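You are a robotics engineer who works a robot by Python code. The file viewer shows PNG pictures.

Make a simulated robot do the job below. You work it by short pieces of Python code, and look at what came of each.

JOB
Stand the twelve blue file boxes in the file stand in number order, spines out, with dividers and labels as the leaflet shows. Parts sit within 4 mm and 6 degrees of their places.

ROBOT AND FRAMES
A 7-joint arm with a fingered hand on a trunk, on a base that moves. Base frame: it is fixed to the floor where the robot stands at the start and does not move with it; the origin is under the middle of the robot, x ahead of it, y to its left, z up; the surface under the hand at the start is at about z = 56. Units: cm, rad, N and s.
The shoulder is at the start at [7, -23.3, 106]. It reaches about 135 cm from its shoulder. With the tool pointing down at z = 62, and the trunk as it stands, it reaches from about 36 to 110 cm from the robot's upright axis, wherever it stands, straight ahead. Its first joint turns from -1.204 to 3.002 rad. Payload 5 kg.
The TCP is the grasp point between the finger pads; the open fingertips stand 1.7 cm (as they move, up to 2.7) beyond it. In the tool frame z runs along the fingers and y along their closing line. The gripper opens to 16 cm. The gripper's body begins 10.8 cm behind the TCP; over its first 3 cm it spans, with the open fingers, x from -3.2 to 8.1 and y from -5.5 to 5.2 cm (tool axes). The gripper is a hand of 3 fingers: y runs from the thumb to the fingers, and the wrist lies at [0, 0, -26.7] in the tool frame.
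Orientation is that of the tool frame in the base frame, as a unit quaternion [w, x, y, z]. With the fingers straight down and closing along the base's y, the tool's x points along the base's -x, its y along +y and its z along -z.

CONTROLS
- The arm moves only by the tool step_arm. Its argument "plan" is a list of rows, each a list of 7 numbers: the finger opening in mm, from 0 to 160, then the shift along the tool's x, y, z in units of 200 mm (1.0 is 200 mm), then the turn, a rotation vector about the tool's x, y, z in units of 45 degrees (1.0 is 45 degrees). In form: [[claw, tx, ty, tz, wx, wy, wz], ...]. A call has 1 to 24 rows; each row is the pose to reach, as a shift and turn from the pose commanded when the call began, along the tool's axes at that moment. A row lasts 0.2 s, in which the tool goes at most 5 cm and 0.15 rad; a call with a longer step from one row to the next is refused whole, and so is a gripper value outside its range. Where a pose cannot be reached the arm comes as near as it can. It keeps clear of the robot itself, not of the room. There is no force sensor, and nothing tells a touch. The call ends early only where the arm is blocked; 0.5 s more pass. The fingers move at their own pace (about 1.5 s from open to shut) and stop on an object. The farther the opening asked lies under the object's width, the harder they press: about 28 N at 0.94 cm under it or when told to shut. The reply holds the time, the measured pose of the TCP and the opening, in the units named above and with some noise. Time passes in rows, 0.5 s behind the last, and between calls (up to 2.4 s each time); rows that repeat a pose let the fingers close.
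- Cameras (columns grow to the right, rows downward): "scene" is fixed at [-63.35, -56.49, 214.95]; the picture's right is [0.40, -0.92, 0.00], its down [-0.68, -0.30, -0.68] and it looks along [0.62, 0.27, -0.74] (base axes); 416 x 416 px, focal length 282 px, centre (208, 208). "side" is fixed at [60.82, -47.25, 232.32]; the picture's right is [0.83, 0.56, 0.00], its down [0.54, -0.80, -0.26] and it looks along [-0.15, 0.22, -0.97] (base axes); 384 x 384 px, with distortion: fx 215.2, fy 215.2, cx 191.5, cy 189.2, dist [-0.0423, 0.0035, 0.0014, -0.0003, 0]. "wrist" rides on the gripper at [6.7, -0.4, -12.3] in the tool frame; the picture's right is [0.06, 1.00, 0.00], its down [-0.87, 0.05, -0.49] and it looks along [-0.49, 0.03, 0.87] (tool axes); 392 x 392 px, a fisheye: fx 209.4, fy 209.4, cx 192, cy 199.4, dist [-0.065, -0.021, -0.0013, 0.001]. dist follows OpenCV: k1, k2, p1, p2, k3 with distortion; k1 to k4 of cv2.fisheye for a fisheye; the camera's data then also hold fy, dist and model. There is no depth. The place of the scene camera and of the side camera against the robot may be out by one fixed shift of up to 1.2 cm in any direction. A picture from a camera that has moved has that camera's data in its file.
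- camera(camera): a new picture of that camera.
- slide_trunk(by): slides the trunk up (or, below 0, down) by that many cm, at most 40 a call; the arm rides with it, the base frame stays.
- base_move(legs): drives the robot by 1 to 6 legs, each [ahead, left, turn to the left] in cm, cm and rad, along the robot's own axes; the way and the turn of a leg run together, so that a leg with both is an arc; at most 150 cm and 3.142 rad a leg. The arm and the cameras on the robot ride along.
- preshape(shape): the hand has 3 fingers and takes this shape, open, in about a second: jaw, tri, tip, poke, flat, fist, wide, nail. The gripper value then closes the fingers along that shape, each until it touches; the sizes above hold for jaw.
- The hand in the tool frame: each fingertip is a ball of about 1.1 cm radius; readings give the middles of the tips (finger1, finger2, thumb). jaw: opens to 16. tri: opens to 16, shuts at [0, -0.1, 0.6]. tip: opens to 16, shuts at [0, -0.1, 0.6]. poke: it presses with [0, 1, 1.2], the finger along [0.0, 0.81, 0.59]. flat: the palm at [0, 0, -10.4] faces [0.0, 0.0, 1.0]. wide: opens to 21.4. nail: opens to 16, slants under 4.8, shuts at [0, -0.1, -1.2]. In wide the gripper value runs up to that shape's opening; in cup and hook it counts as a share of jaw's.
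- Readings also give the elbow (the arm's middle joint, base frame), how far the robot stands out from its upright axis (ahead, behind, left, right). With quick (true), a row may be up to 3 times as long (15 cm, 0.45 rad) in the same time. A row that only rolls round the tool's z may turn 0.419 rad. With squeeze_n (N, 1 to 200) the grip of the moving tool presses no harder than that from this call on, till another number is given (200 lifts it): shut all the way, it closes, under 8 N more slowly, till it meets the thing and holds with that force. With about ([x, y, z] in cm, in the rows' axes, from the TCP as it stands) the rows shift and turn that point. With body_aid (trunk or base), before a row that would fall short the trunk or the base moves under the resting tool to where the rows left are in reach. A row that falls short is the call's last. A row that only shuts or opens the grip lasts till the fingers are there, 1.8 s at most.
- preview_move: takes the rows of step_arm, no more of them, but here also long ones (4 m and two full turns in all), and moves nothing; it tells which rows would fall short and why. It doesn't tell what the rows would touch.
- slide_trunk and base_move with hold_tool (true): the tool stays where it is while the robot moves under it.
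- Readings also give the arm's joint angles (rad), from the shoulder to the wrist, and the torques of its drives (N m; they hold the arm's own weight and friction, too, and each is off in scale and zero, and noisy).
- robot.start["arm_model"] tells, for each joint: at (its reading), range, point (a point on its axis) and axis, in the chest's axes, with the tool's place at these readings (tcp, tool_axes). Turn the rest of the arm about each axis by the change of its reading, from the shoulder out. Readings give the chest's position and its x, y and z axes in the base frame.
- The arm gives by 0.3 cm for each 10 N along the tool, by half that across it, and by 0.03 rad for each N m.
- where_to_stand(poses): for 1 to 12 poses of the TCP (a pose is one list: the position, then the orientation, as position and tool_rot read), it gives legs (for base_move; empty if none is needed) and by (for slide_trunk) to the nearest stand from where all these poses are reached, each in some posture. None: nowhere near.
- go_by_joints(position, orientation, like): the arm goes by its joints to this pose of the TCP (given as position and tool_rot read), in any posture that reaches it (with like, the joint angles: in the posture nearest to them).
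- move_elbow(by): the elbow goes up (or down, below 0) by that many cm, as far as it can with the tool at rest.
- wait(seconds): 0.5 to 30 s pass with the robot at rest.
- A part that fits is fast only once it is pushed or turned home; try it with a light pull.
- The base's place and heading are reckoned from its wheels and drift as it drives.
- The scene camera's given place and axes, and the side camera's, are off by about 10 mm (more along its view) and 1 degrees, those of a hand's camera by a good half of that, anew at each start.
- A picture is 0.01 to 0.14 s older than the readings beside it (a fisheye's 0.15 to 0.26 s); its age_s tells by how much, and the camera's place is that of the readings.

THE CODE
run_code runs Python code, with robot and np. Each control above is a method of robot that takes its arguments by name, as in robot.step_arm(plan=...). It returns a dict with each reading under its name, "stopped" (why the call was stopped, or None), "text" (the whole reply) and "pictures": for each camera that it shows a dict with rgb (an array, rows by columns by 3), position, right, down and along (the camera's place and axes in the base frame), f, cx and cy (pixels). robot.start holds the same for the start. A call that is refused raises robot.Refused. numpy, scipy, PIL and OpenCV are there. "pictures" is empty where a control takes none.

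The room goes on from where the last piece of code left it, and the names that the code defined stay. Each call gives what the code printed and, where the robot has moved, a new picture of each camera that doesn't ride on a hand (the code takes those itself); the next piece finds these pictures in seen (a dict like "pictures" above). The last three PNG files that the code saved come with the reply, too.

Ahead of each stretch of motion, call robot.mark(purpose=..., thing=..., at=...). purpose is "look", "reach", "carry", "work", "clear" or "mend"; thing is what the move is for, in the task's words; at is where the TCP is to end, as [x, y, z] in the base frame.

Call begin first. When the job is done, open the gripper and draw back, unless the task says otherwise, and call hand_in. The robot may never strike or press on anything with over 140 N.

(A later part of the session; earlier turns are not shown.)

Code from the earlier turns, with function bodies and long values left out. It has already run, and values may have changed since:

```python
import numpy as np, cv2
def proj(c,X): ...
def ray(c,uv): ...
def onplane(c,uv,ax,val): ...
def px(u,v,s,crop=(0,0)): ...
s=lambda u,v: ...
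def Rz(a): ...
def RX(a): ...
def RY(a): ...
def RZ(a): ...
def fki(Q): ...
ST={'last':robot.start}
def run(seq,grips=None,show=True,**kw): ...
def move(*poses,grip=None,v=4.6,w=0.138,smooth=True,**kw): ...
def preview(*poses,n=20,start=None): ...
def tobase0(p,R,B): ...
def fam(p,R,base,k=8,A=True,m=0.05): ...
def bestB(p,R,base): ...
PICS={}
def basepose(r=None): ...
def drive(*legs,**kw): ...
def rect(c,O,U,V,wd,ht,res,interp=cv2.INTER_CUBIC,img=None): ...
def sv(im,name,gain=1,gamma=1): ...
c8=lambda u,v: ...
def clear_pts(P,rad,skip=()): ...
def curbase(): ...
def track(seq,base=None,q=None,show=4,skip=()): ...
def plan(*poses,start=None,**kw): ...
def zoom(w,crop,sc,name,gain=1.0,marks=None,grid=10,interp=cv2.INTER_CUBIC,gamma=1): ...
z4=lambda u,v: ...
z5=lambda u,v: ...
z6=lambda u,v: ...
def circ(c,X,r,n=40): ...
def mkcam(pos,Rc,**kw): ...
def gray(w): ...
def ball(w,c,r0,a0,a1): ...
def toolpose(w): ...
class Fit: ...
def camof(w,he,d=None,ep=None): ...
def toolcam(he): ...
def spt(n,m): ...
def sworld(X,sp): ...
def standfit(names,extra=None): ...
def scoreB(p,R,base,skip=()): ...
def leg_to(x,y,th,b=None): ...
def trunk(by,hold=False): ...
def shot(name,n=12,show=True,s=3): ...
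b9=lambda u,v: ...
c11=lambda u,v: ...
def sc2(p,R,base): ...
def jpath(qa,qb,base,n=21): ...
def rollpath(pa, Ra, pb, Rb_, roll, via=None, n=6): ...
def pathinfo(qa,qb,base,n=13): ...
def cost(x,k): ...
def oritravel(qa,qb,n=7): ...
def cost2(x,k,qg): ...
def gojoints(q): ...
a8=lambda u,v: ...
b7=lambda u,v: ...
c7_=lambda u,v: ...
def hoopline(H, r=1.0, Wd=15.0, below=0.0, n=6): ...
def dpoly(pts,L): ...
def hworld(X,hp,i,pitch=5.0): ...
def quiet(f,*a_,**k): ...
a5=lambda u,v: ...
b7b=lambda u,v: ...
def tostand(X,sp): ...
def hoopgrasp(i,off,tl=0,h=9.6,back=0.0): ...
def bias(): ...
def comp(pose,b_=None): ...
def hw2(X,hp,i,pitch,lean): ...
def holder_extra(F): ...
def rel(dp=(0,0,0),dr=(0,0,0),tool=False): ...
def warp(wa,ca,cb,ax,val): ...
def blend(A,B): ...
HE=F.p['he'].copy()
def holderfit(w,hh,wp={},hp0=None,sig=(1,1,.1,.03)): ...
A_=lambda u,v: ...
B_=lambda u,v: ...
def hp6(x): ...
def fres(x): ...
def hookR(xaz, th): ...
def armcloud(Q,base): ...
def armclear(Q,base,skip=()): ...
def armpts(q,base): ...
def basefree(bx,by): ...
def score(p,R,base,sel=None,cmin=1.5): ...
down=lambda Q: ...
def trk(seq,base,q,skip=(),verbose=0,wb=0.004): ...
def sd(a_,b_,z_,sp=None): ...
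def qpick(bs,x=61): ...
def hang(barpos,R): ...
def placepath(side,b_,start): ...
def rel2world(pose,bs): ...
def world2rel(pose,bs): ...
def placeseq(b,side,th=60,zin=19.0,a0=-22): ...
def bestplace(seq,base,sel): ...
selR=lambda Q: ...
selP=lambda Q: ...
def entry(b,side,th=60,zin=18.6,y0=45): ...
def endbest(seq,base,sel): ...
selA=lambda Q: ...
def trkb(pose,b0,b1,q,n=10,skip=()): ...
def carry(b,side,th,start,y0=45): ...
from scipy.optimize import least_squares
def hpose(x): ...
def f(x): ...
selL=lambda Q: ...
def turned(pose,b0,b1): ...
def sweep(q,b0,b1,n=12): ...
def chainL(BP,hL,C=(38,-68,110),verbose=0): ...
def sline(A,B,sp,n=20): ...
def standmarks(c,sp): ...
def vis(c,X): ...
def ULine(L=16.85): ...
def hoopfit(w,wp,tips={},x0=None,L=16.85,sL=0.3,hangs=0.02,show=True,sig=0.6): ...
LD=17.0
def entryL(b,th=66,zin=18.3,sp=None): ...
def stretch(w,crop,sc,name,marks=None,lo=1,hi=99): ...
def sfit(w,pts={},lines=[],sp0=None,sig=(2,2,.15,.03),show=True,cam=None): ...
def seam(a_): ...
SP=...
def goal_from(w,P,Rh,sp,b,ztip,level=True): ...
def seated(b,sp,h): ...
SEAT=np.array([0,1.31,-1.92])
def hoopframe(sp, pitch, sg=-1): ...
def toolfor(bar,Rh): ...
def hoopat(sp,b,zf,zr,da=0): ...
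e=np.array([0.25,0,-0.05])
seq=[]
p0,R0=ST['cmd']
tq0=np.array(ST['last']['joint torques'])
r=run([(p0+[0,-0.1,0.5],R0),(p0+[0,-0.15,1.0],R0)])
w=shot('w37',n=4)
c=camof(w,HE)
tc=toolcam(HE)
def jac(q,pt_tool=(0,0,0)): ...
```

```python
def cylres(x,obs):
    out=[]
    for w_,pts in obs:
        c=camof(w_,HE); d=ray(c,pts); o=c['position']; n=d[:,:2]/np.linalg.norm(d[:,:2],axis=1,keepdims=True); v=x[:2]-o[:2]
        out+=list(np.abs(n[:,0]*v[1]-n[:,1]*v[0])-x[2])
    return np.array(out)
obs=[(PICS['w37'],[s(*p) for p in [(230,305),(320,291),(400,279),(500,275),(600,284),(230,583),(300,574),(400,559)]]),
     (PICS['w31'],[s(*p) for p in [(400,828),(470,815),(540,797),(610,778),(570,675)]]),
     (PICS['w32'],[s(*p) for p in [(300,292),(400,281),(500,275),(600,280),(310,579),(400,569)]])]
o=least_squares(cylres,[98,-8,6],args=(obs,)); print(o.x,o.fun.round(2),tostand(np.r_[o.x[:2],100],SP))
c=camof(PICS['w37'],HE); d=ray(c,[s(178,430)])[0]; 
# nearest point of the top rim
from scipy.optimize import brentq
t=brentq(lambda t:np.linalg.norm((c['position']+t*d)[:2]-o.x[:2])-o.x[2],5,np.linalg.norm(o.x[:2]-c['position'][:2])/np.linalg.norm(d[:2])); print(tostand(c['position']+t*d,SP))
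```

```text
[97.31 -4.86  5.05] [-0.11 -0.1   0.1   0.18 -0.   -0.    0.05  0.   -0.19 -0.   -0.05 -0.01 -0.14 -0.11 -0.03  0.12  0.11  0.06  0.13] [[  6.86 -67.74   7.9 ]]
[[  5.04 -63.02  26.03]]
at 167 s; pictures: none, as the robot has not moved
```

```python
def force(r,tq0,pt=(0,-3,-7)):
    J=jac(np.array(r['joint angles']),np.array(pt,float)); dt=np.array(r['joint torques'])-tq0
    F,res,_,_=np.linalg.lstsq(J.T,dt,rcond=None); return F.round(1),dt.round(1)
R0=ST['cmd'][1]; e=np.array([0.27,0,-0.05]); barS=sworld([7.5,-54,15.25],SP)
def at(pt,dz=0): return (barS-R0@np.array([0,pt[0],pt[1]])-e+[0,0,dz],R0)
robot.mark(purpose='work',thing='divider',at=[float(x) for x in at((-2.8,-6.8))[0]])
r=run([at((0.5,-2.4)),at((-0.6,-4.6)),at((-1.6,-6.1)),at((-2.8,-6.8),0.6)]); tq0=np.array(r['joint torques'])
r=run([at((-2.8,-6.8),0.1),at((-2.8,-6.8),-0.4)]); print(force(r,tq0),r['fingertips'])
w=shot('w38',n=4); c=camof(w,HE)
zoom(w,(40,0,392,392),3,'z2.png',gain=1.6,marks=[(vis(c,seated(-54,SP,15.25)),(0,255,0),1)],grid=20)
```

```text
t 169.0 stop None pos [97.44, 3.64, 102.89] open 0.0 q [1.939, 0.764, 0.922, 1.466, 0.801, 1.031, 1.789] elbow [51.01, 47.54, 99.69] base [-0.25, -9.32, 1.828] chest [0.12, -9.14, 83.77]
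  err [ 0.16 -0.02  0.03] [0.09 0.44 0.18]
t 170.0 stop None pos [97.54, 3.59, 102.17] open 0.0 q [1.946, 0.763, 0.934, 1.468, 0.798, 1.033, 1.799] elbow [51.12, 47.85, 99.99] base [-0.24, -9.32, 1.828] chest [-0.04, -9.23, 83.72]
  err [ 0.26 -0.07  0.31] [0.84 0.64 0.21]
(array([ -1.9,   1.7, -12.9]), array([ 0.1,  2.5,  7.5,  2.3,  2.7, -0.6, -0. ])) [[1.54, 0.33, 0.49], [-1.53, 0.44, 0.57], [0.01, -0.58, 0.43]]
at 172 s; pictures: scene, side, w38.png, z2.png
```

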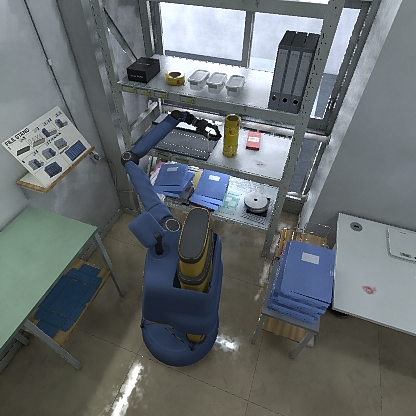

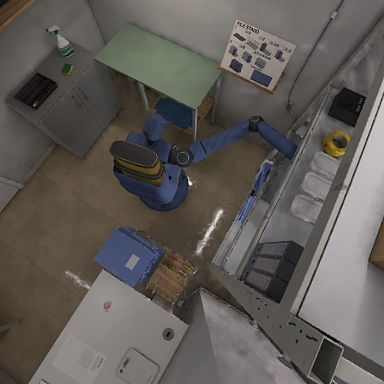

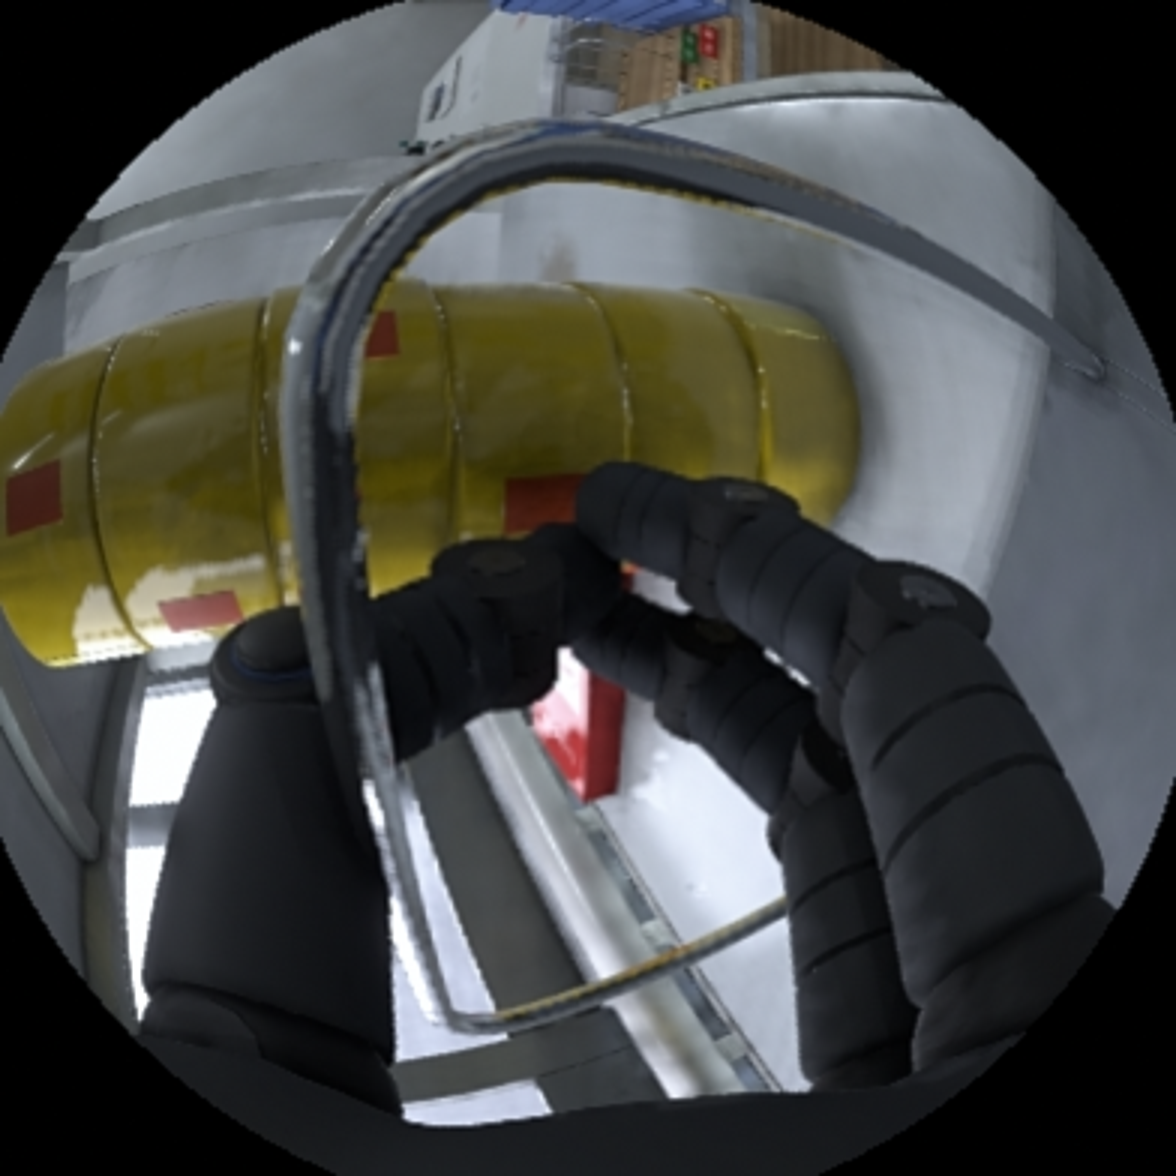

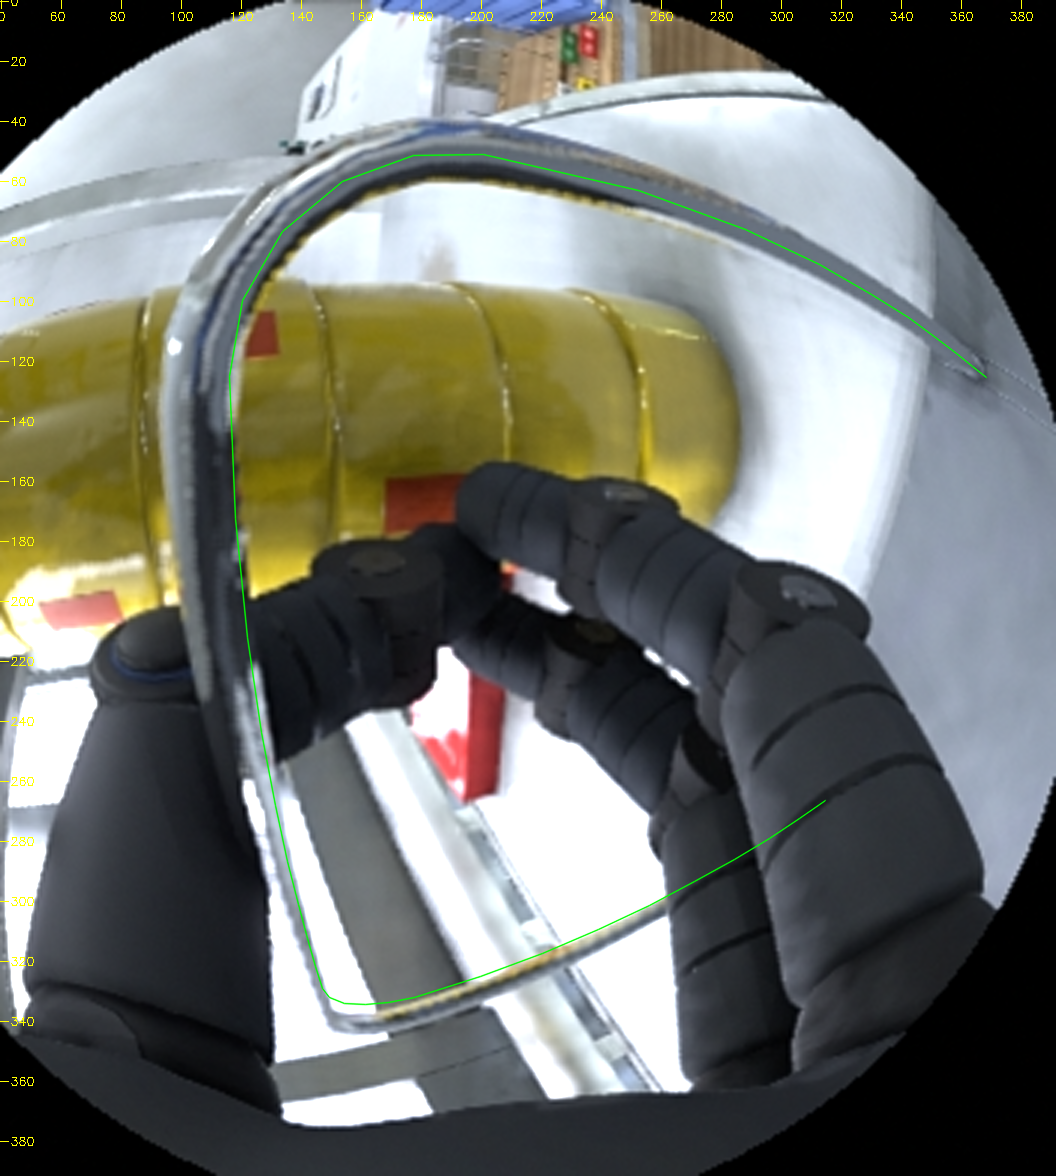

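```python
p0,R0=ST['cmd']
r=run([(p0+[0,-0.15,-0.3],R0),(p0+[0,-0.3,-0.65],R0)]); print(force(r,tq0),r['fingertips'])
w=shot('w39',n=3,show=False); c=camof(w,HE)
zoom(w,(40,0,392,392),3,'z1.png',gain=1.6,marks=[(vis(c,seated(-54,SP,15.25)),(0,255,0),1)],grid=20)
```

```text
t 174.3 stop None pos [97.41, 3.46, 101.97] open 0.0 q [1.962, 0.759, 0.935, 1.47, 0.799, 1.033, 1.803] elbow [51.01, 47.27, 100.44] base [-0.24, -9.32, 1.828] chest [-0.09, -9.24, 83.71]
  err [0.13 0.1  0.76] [1.83 0.62 0.11]
(array([ -2. ,   2.5, -22.1]), array([ 2. ,  4.5, 13.2,  3.8,  4.2, -0.8, -0.1])) [[1.54, 0.33, 0.49], [-1.53, 0.44, 0.57], [-0.05, -0.72, 0.37]]
at 175 s; pictures: scene, side, z1.png
```

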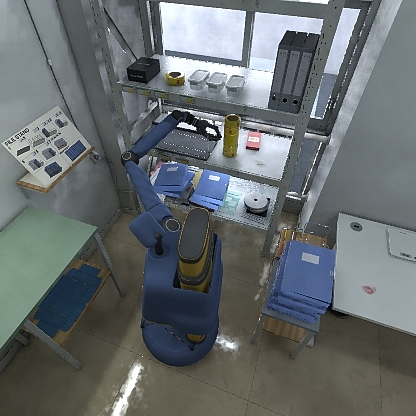

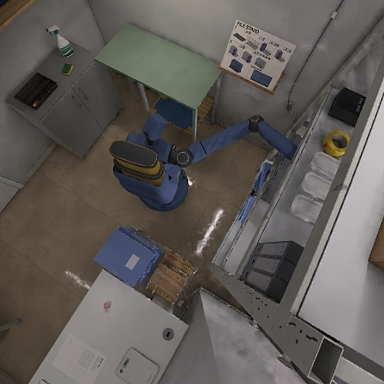

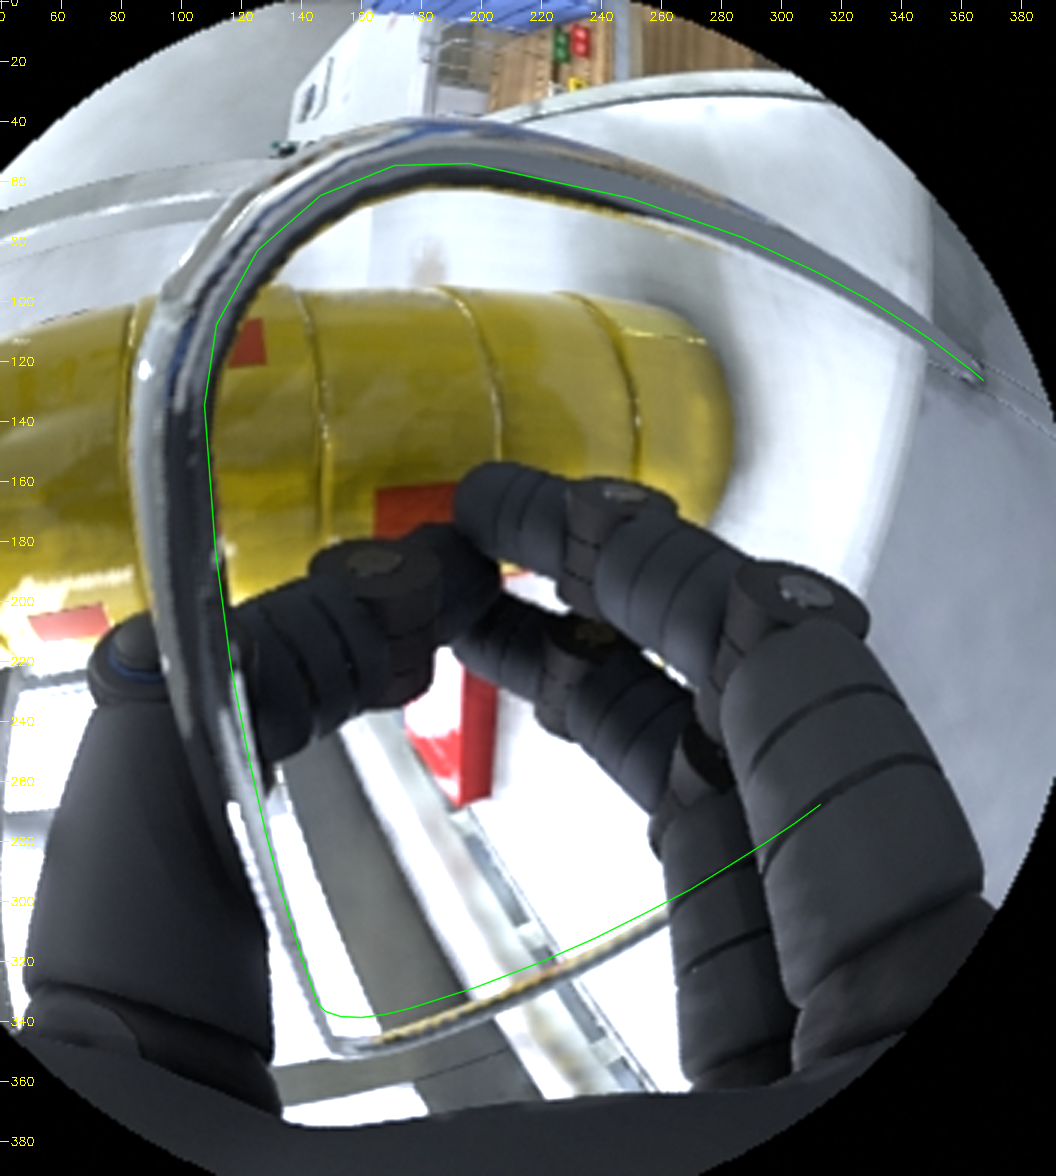

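```python
robot.mark(purpose='work',thing='divider',at=[float(x) for x in at(SEAT[1:],0.45)[0]])
r=run([at((-2.5,-7.0),0.5),at((-1.0,-5.2)),at((0.4,-3.0)),at(SEAT[1:],-0.3)]); tq1=np.array(r['joint torques'])
wa=shot('w40a',n=3,show=False); ca=camof(wa,HE)
r=run([at(SEAT[1:],0.5)]); print(force(r,tq1,SEAT),r['fingertips'])
w=shot('w40',n=3,show=False); c=camof(w,HE)
zoom(wa,(170,55,392,310),4,'z1.png',gain=1.6,marks=[(proj(ca,seated(-54,SP,15.25)),(0,255,0),1),(proj(ca,seated(-54,SP,15.75)),(255,0,255),1)])
zoom(w,(170,55,392,310),4,'z2.png',gain=1.6,marks=[(proj(c,seated(-54,SP,15.25)),(0,255,0),1),(proj(c,seated(-54,SP,15.75)),(255,0,255),1)])
```

```text
t 177.1 stop None pos [97.32, 6.7, 107.73] open 0.0 q [2.03, 0.728, 0.874, 1.382, 0.798, 1.136, 1.787] elbow [50.0, 46.81, 103.51] base [-0.25, -9.32, 1.828] chest [0.13, -9.08, 83.75]
  err [0.31 0.07 0.13] [0.18 0.54 0.11]
t 178.9 stop None pos [97.39, 6.66, 108.39] open 0.0 q [2.04, 0.728, 0.866, 1.374, 0.796, 1.143, 1.784] elbow [49.99, 46.72, 103.97] base [-0.24, -9.32, 1.828] chest [0.14, -9.08, 83.75]
  err [ 0.38  0.03 -0.01] [0.18 0.54 0.11]
(array([-1.3,  0.7, -0.2]), array([-0.1, -0.9,  0.1,  0.5, -0.2, -0.2,  0.1])) [[1.46, 0.52, 0.58], [-1.51, 0.48, 0.67], [0.02, -0.53, 0.34]]
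at 180 s; pictures: scene, side, z1.png, z2.png
```

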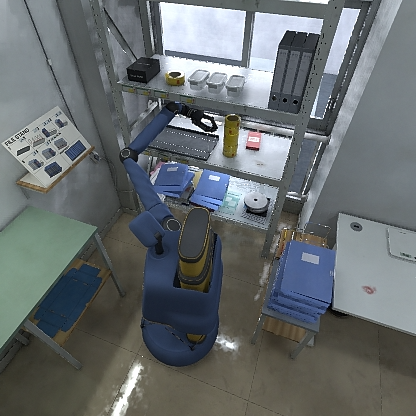

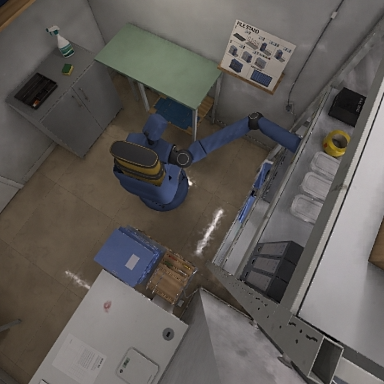

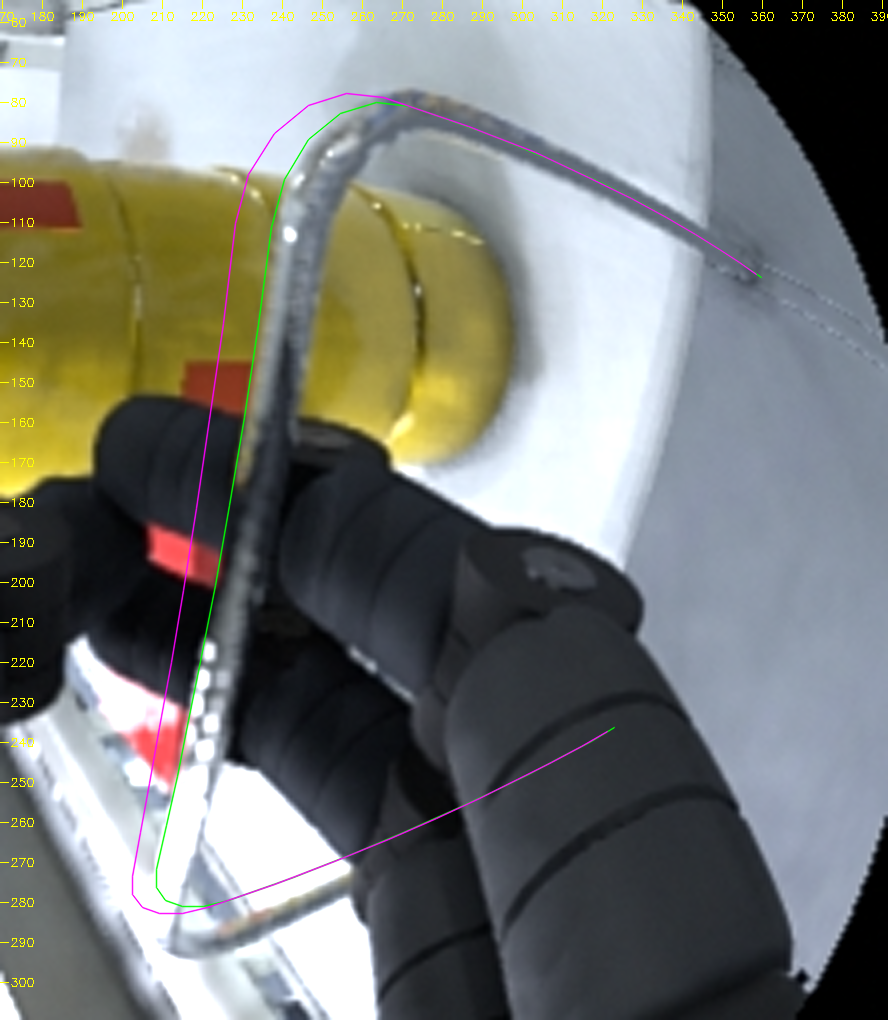

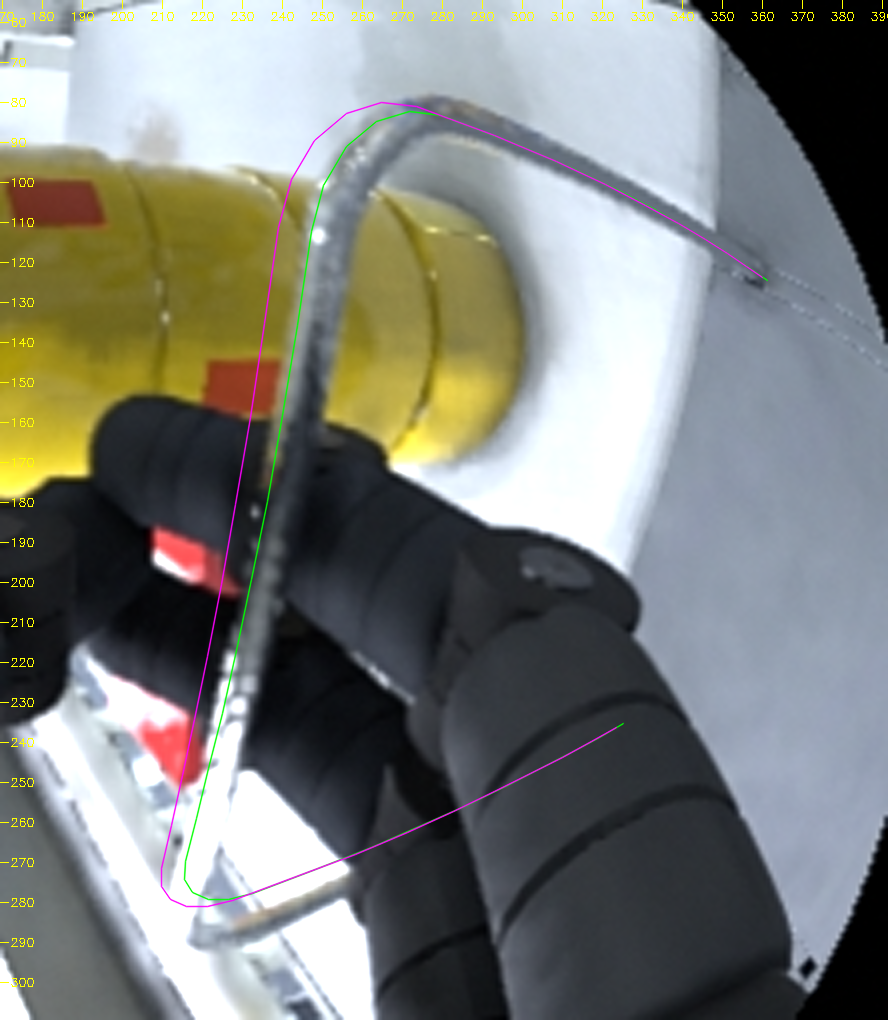

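```python
def seatfit(w,wp,b,sp,show=True,name=None,crop=(170,55,392,320)):
    c=camof(w,HE)
    def L_(x): return sworld((ULine(LD)+[0,0,x[0]])@(RX(-x[1])@RY(x[2])@RZ(x[5])).T+[7.5+x[3],b+x[4],0],sp)
    def f(x): return np.r_[dpoly(wp,proj(c,L_(x)))/.6,x[3]/.07,x[4]/.07,x[5]/.007]
    o=least_squares(f,[15.2,0,0,0,0,0]); x=o.x; sdv=np.sqrt(np.diag(np.linalg.inv(o.jac.T@o.jac)))
    print('height %.2f+-%.2f lean(+left) %.1f+-%.1f deg pitch %.1f da %.2f db %.2f yaw %.1f rms %.2f'%(x[0],sdv[0],np.degrees(x[1]),np.degrees(sdv[1]),np.degrees(x[2]),x[3],x[4],np.degrees(x[5]),np.sqrt((o.fun[:len(wp)]**2).mean())))
    if name: zoom(w,crop,4,name,gain=1.6,marks=[(proj(c,L_(x)),(0,255,0),1)])
    return x
Z=lambda pts,sc,crop:np.array([px(u,v,sc,crop) for u,v in pts])
seatfit(PICS['w40a'],Z([(690,227),(620,185),(540,150),(470,118),(420,107),(370,125),(325,170),(302,240),(290,330),(270,440),(245,590),(225,690),(200,800),(182,890),(178,935),(205,943),(260,922),(330,890)],4,(170,55)),-54,SP,name='z1.png')
seatfit(PICS['w40'],Z([(700,232),(630,190),(550,153),(490,126),(440,114),(395,132),(352,175),(330,245),(316,335),(295,440),(268,590),(243,690),(218,790),(200,880),(198,925),(222,933),(275,912),(335,885)],4,(170,55)),-54,SP,name='z2.png')
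seatfit(PICS['w36'],Z([(850,290),(760,238),(650,185),(530,138),(450,122),(385,145),(335,195),(305,280),(285,400),(262,530),(240,690),(205,870),(180,1000),(170,1100),(180,1145),(220,1152),(300,1128),(400,1090)],5,(170,55)),-54,SP,name='z3.png')
```

```text
height 15.47+-0.04 lean(+left) 3.6+-0.3 deg pitch 0.5 da -0.10 db 0.00 yaw 0.2 rms 0.76
height 15.61+-0.04 lean(+left) 3.0+-0.3 deg pitch 0.4 da -0.08 db 0.01 yaw -0.1 rms 0.85
height 15.54+-0.03 lean(+left) 1.3+-0.3 deg pitch -0.3 da 0.08 db 0.02 yaw -0.2 rms 0.88
at 180 s; pictures: z1.png, z2.png, z3.png
```

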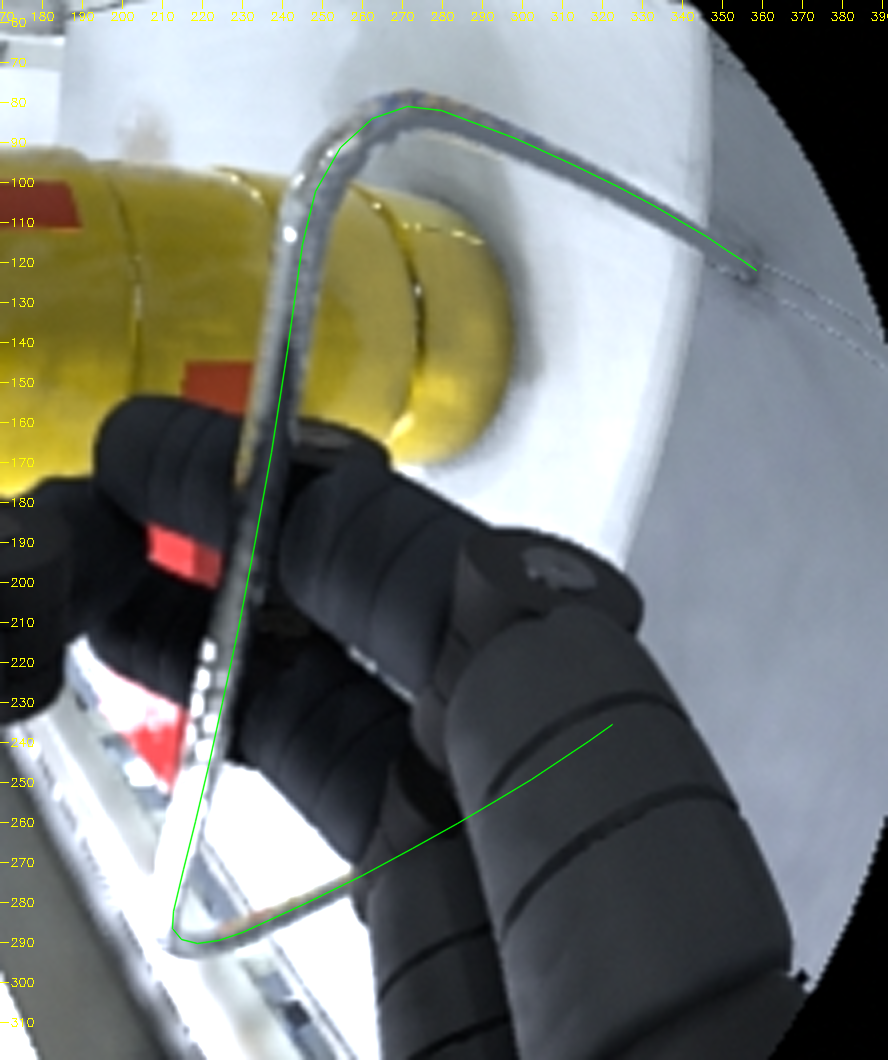

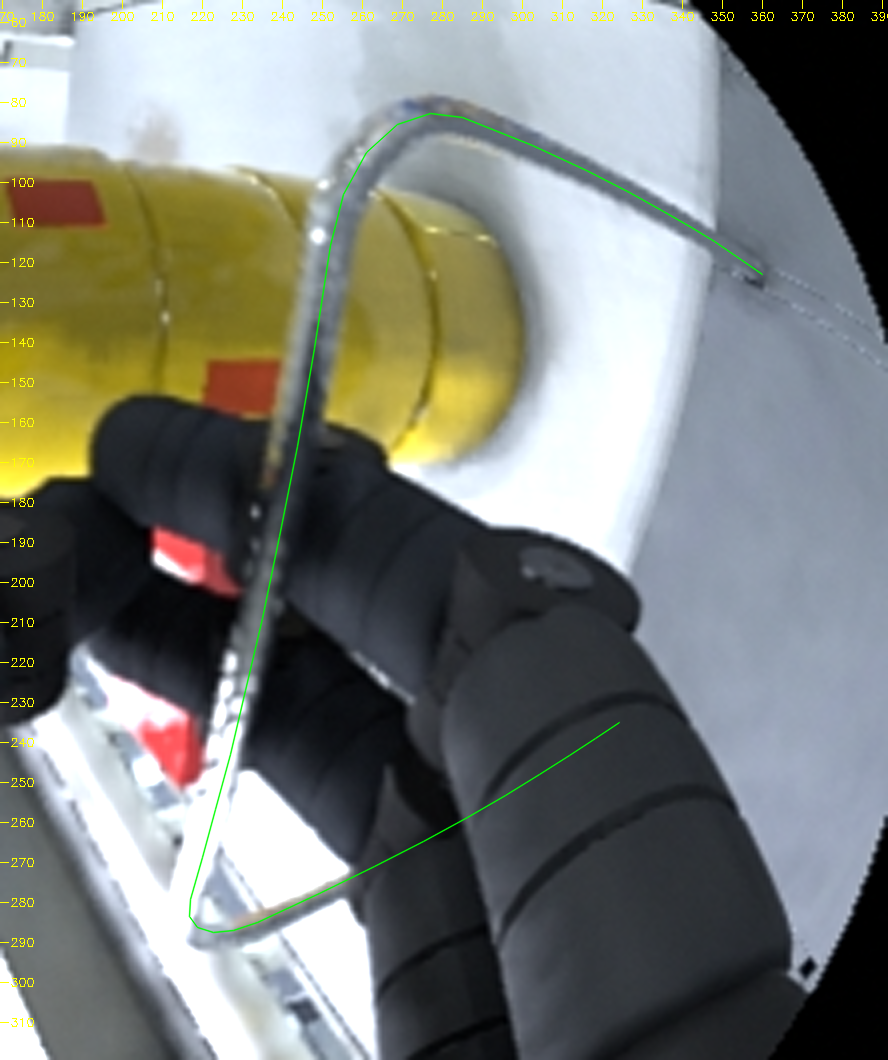

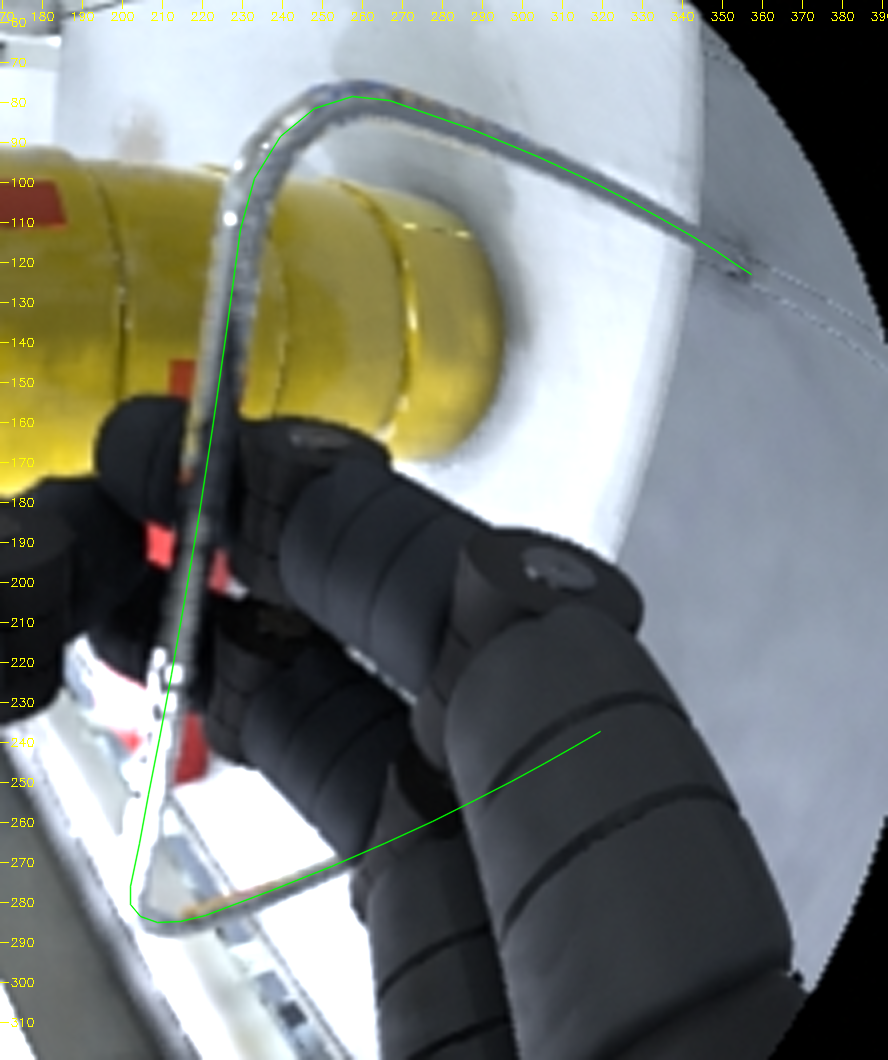

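```python
for k,w_ in PICS.items():
    uv=proj(w_,[[26,81,118]])[0]; d=np.array([26,81,118])-w_['position']
    if d@w_['along']/np.linalg.norm(d)>0.6: print(k,uv.round(),np.linalg.norm(d).round())
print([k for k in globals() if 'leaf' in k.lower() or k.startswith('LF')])
import os; print(sorted(os.listdir('.'))[:100])
```

```text
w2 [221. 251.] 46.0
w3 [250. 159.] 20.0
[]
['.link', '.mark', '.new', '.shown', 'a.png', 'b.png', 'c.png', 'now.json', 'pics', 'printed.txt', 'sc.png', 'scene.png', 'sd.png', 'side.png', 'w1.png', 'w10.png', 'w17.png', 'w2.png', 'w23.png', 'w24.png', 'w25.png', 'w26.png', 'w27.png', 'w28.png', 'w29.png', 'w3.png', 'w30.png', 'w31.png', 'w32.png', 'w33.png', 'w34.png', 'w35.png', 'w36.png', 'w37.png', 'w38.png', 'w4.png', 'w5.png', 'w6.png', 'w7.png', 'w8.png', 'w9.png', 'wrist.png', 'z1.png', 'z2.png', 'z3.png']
at 180 s; pictures: none, as the robot has not moved
```

```python
zoom(PICS['w3'],(0,0,392,392),3,'z1.png',gain=1.3,grid=0)
zoom(PICS['w3'],(60,20,260,190),6,'z2.png',gain=1.3,grid=0)
```

```text
at 180 s; pictures: z1.png, z2.png
```

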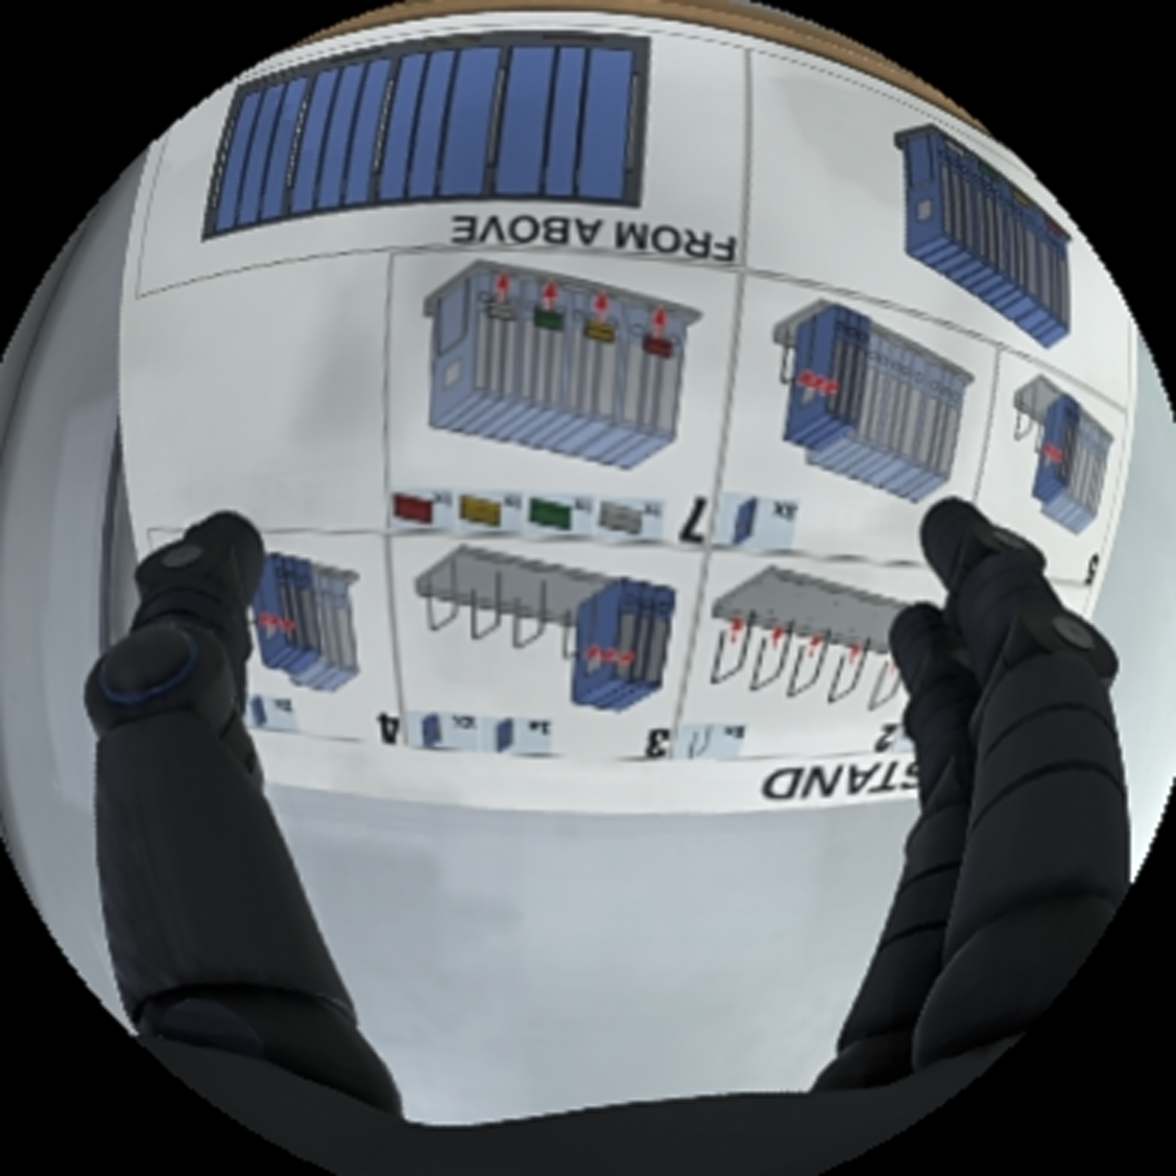

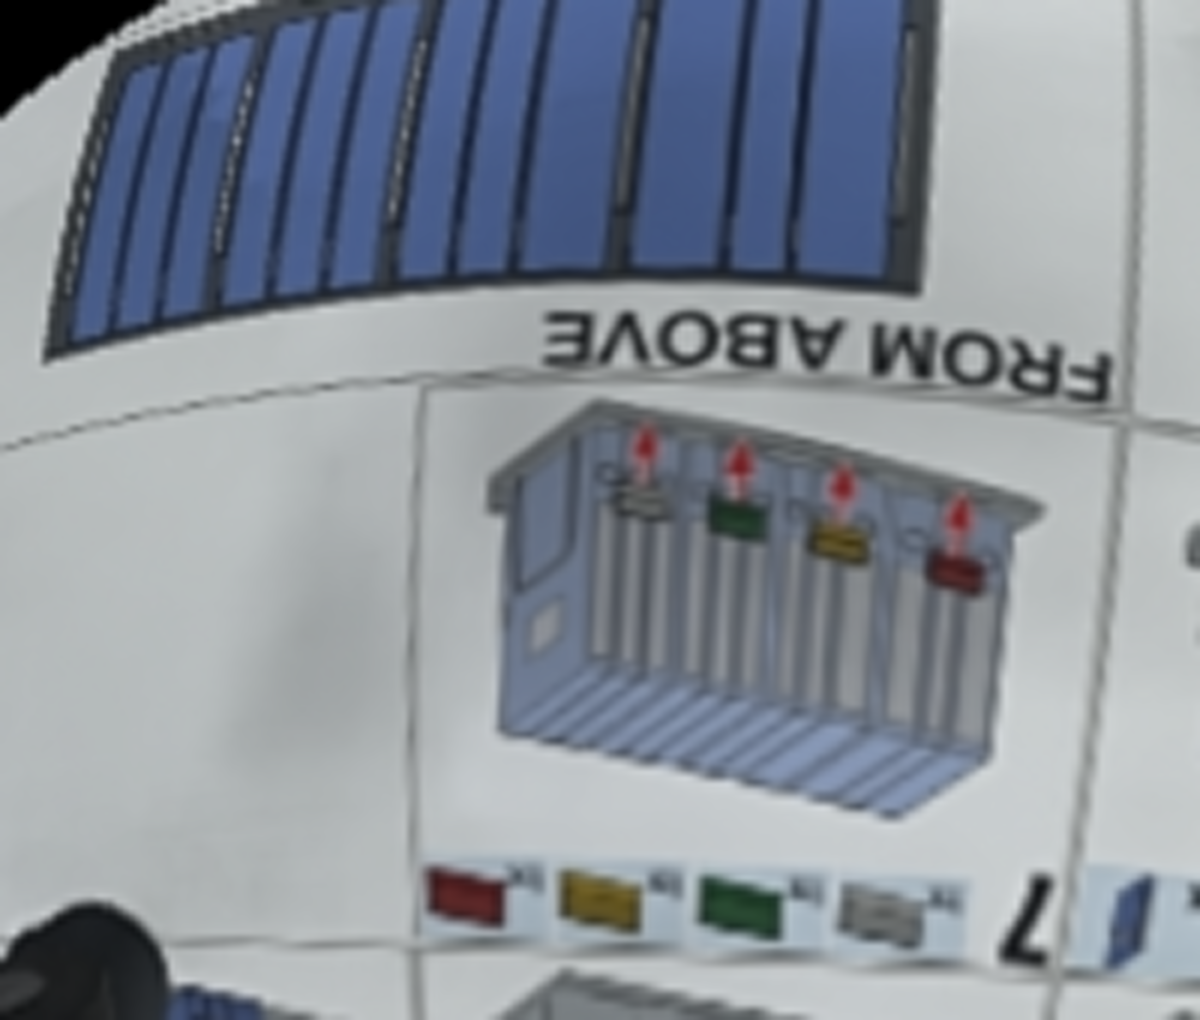

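```python
barS=sworld([7.5,-54,15.5],SP); p0,R0=ST['cmd']; bdir=RZ(SP[3])[:,1]
robot.mark(purpose='work',thing='divider',at=[float(x) for x in at((-4.0,-6.6))[0]])
seq=[(p0+[0,0,0.25]-0.3*bdir,R0),(p0+[0,0,0.25]-0.8*bdir,R0),(p0+[0,0,-0.6]-0.8*bdir,R0),at((-0.5,-4.2)),at((-2.3,-5.7)),at((-4.0,-6.6),0.7)]
r=run(seq,[0,0,0,30,30,30],squeeze_n=200); tq0=np.array(r['joint torques']); print(r['fingertips'])
r=run([at((-4.0,-6.6),0.1),at((-4.0,-6.6),-0.5)]); print(force(r,tq0),r['fingertips'])
w=shot('w41',n=2,show=False); c=camof(w,HE)
zoom(w,(0,0,392,392),3,'z1.png',gain=1.6,marks=[(vis(c,seated(-54,SP,15.5)),(0,255,0),1)],grid=20)
```

```text
t 182.0 stop None pos [97.5, 4.15, 101.91] open 3.14 q [1.923, 0.761, 0.942, 1.473, 0.798, 1.031, 1.799] elbow [50.89, 47.55, 99.36] base [-0.24, -9.32, 1.828] chest [0.15, -9.1, 83.86]
  err [ 0.28 -0.14 -0.26] [0.02 0.54 0.12]
[[1.51, 2.67, 0.6], [-1.53, 2.55, 0.52], [-0.07, -2.69, 0.4]]
t 182.9 stop None pos [97.25, 4.38, 101.38] open 3.32 q [1.936, 0.754, 0.956, 1.475, 0.798, 1.038, 1.812] elbow [50.74, 48.18, 100.01] base [-0.24, -9.32, 1.828] chest [-0.01, -9.15, 83.9]
  err [0.03 0.09 0.41] [1.01 0.58 0.11]
(array([ -2.3,  -1.6, -19.5]), array([ 2. ,  6.3, 11.3,  5. ,  3.5, -0.6,  0.2])) [[1.51, 2.67, 0.6], [-1.52, 2.63, 0.61], [0.0, -2.96, 0.56]]
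at 183 s; pictures: scene, side, z1.png
```

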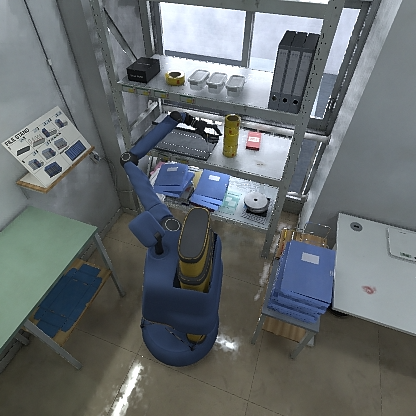

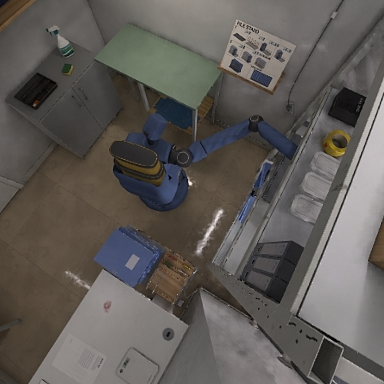

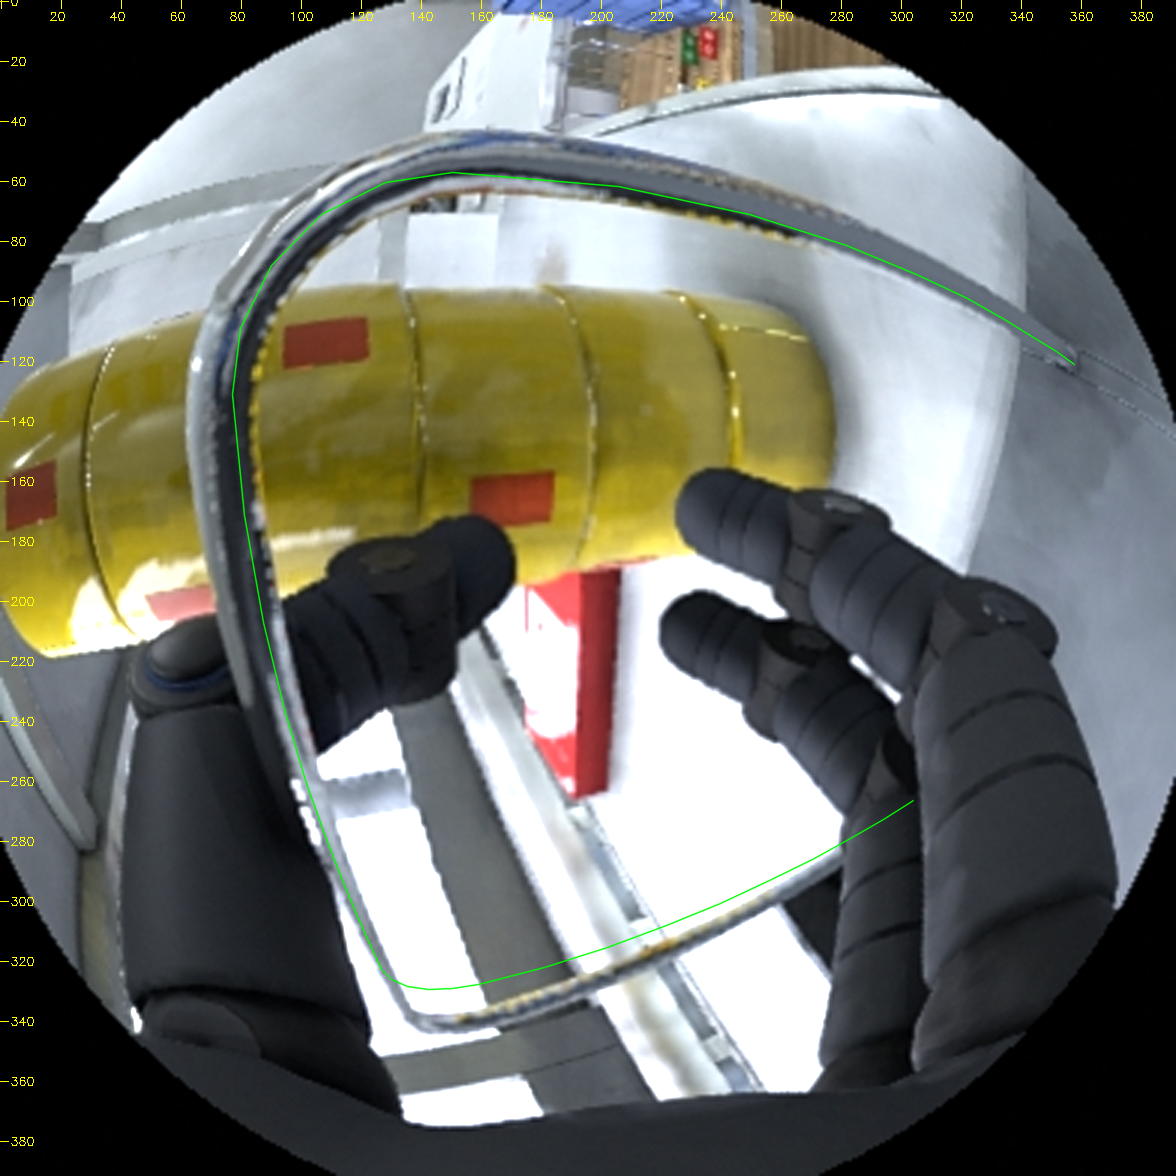

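```python
w=PICS['w41']
wp41=np.array([s(*p) for p in [(1040,335),(950,280),(850,232),(700,185),(560,160),(470,162),(380,190),(300,248),(235,335),(223,420),(235,540),(258,670),(300,800),(350,910),(400,1000),(440,1025),(520,1007),(650,955),(780,892)]])
x=seatfit(w,wp41,-54,SP,name='z1.png',crop=(40,30,392,360))
wp38=np.array([s(*p) for p in [(1050,335),(950,270),(850,220),(700,170),(580,148),(480,165),(390,225),(330,320),(318,420),(335,560),(355,700),(395,850),(440,1000),(470,1023),(560,1003),(660,965),(760,918)]])
x=seatfit(PICS['w38'],wp38,-54,SP,name='z2.png',crop=(40,30,392,360))
```

```text
height 15.41+-0.01 lean(+left) 4.6+-0.3 deg pitch 0.7 da -0.06 db 0.16 yaw -1.7 rms 1.72
height 15.45+-0.01 lean(+left) 2.0+-0.3 deg pitch 0.5 da -0.07 db -0.04 yaw 0.0 rms 1.12
at 183 s; pictures: z1.png, z2.png
```

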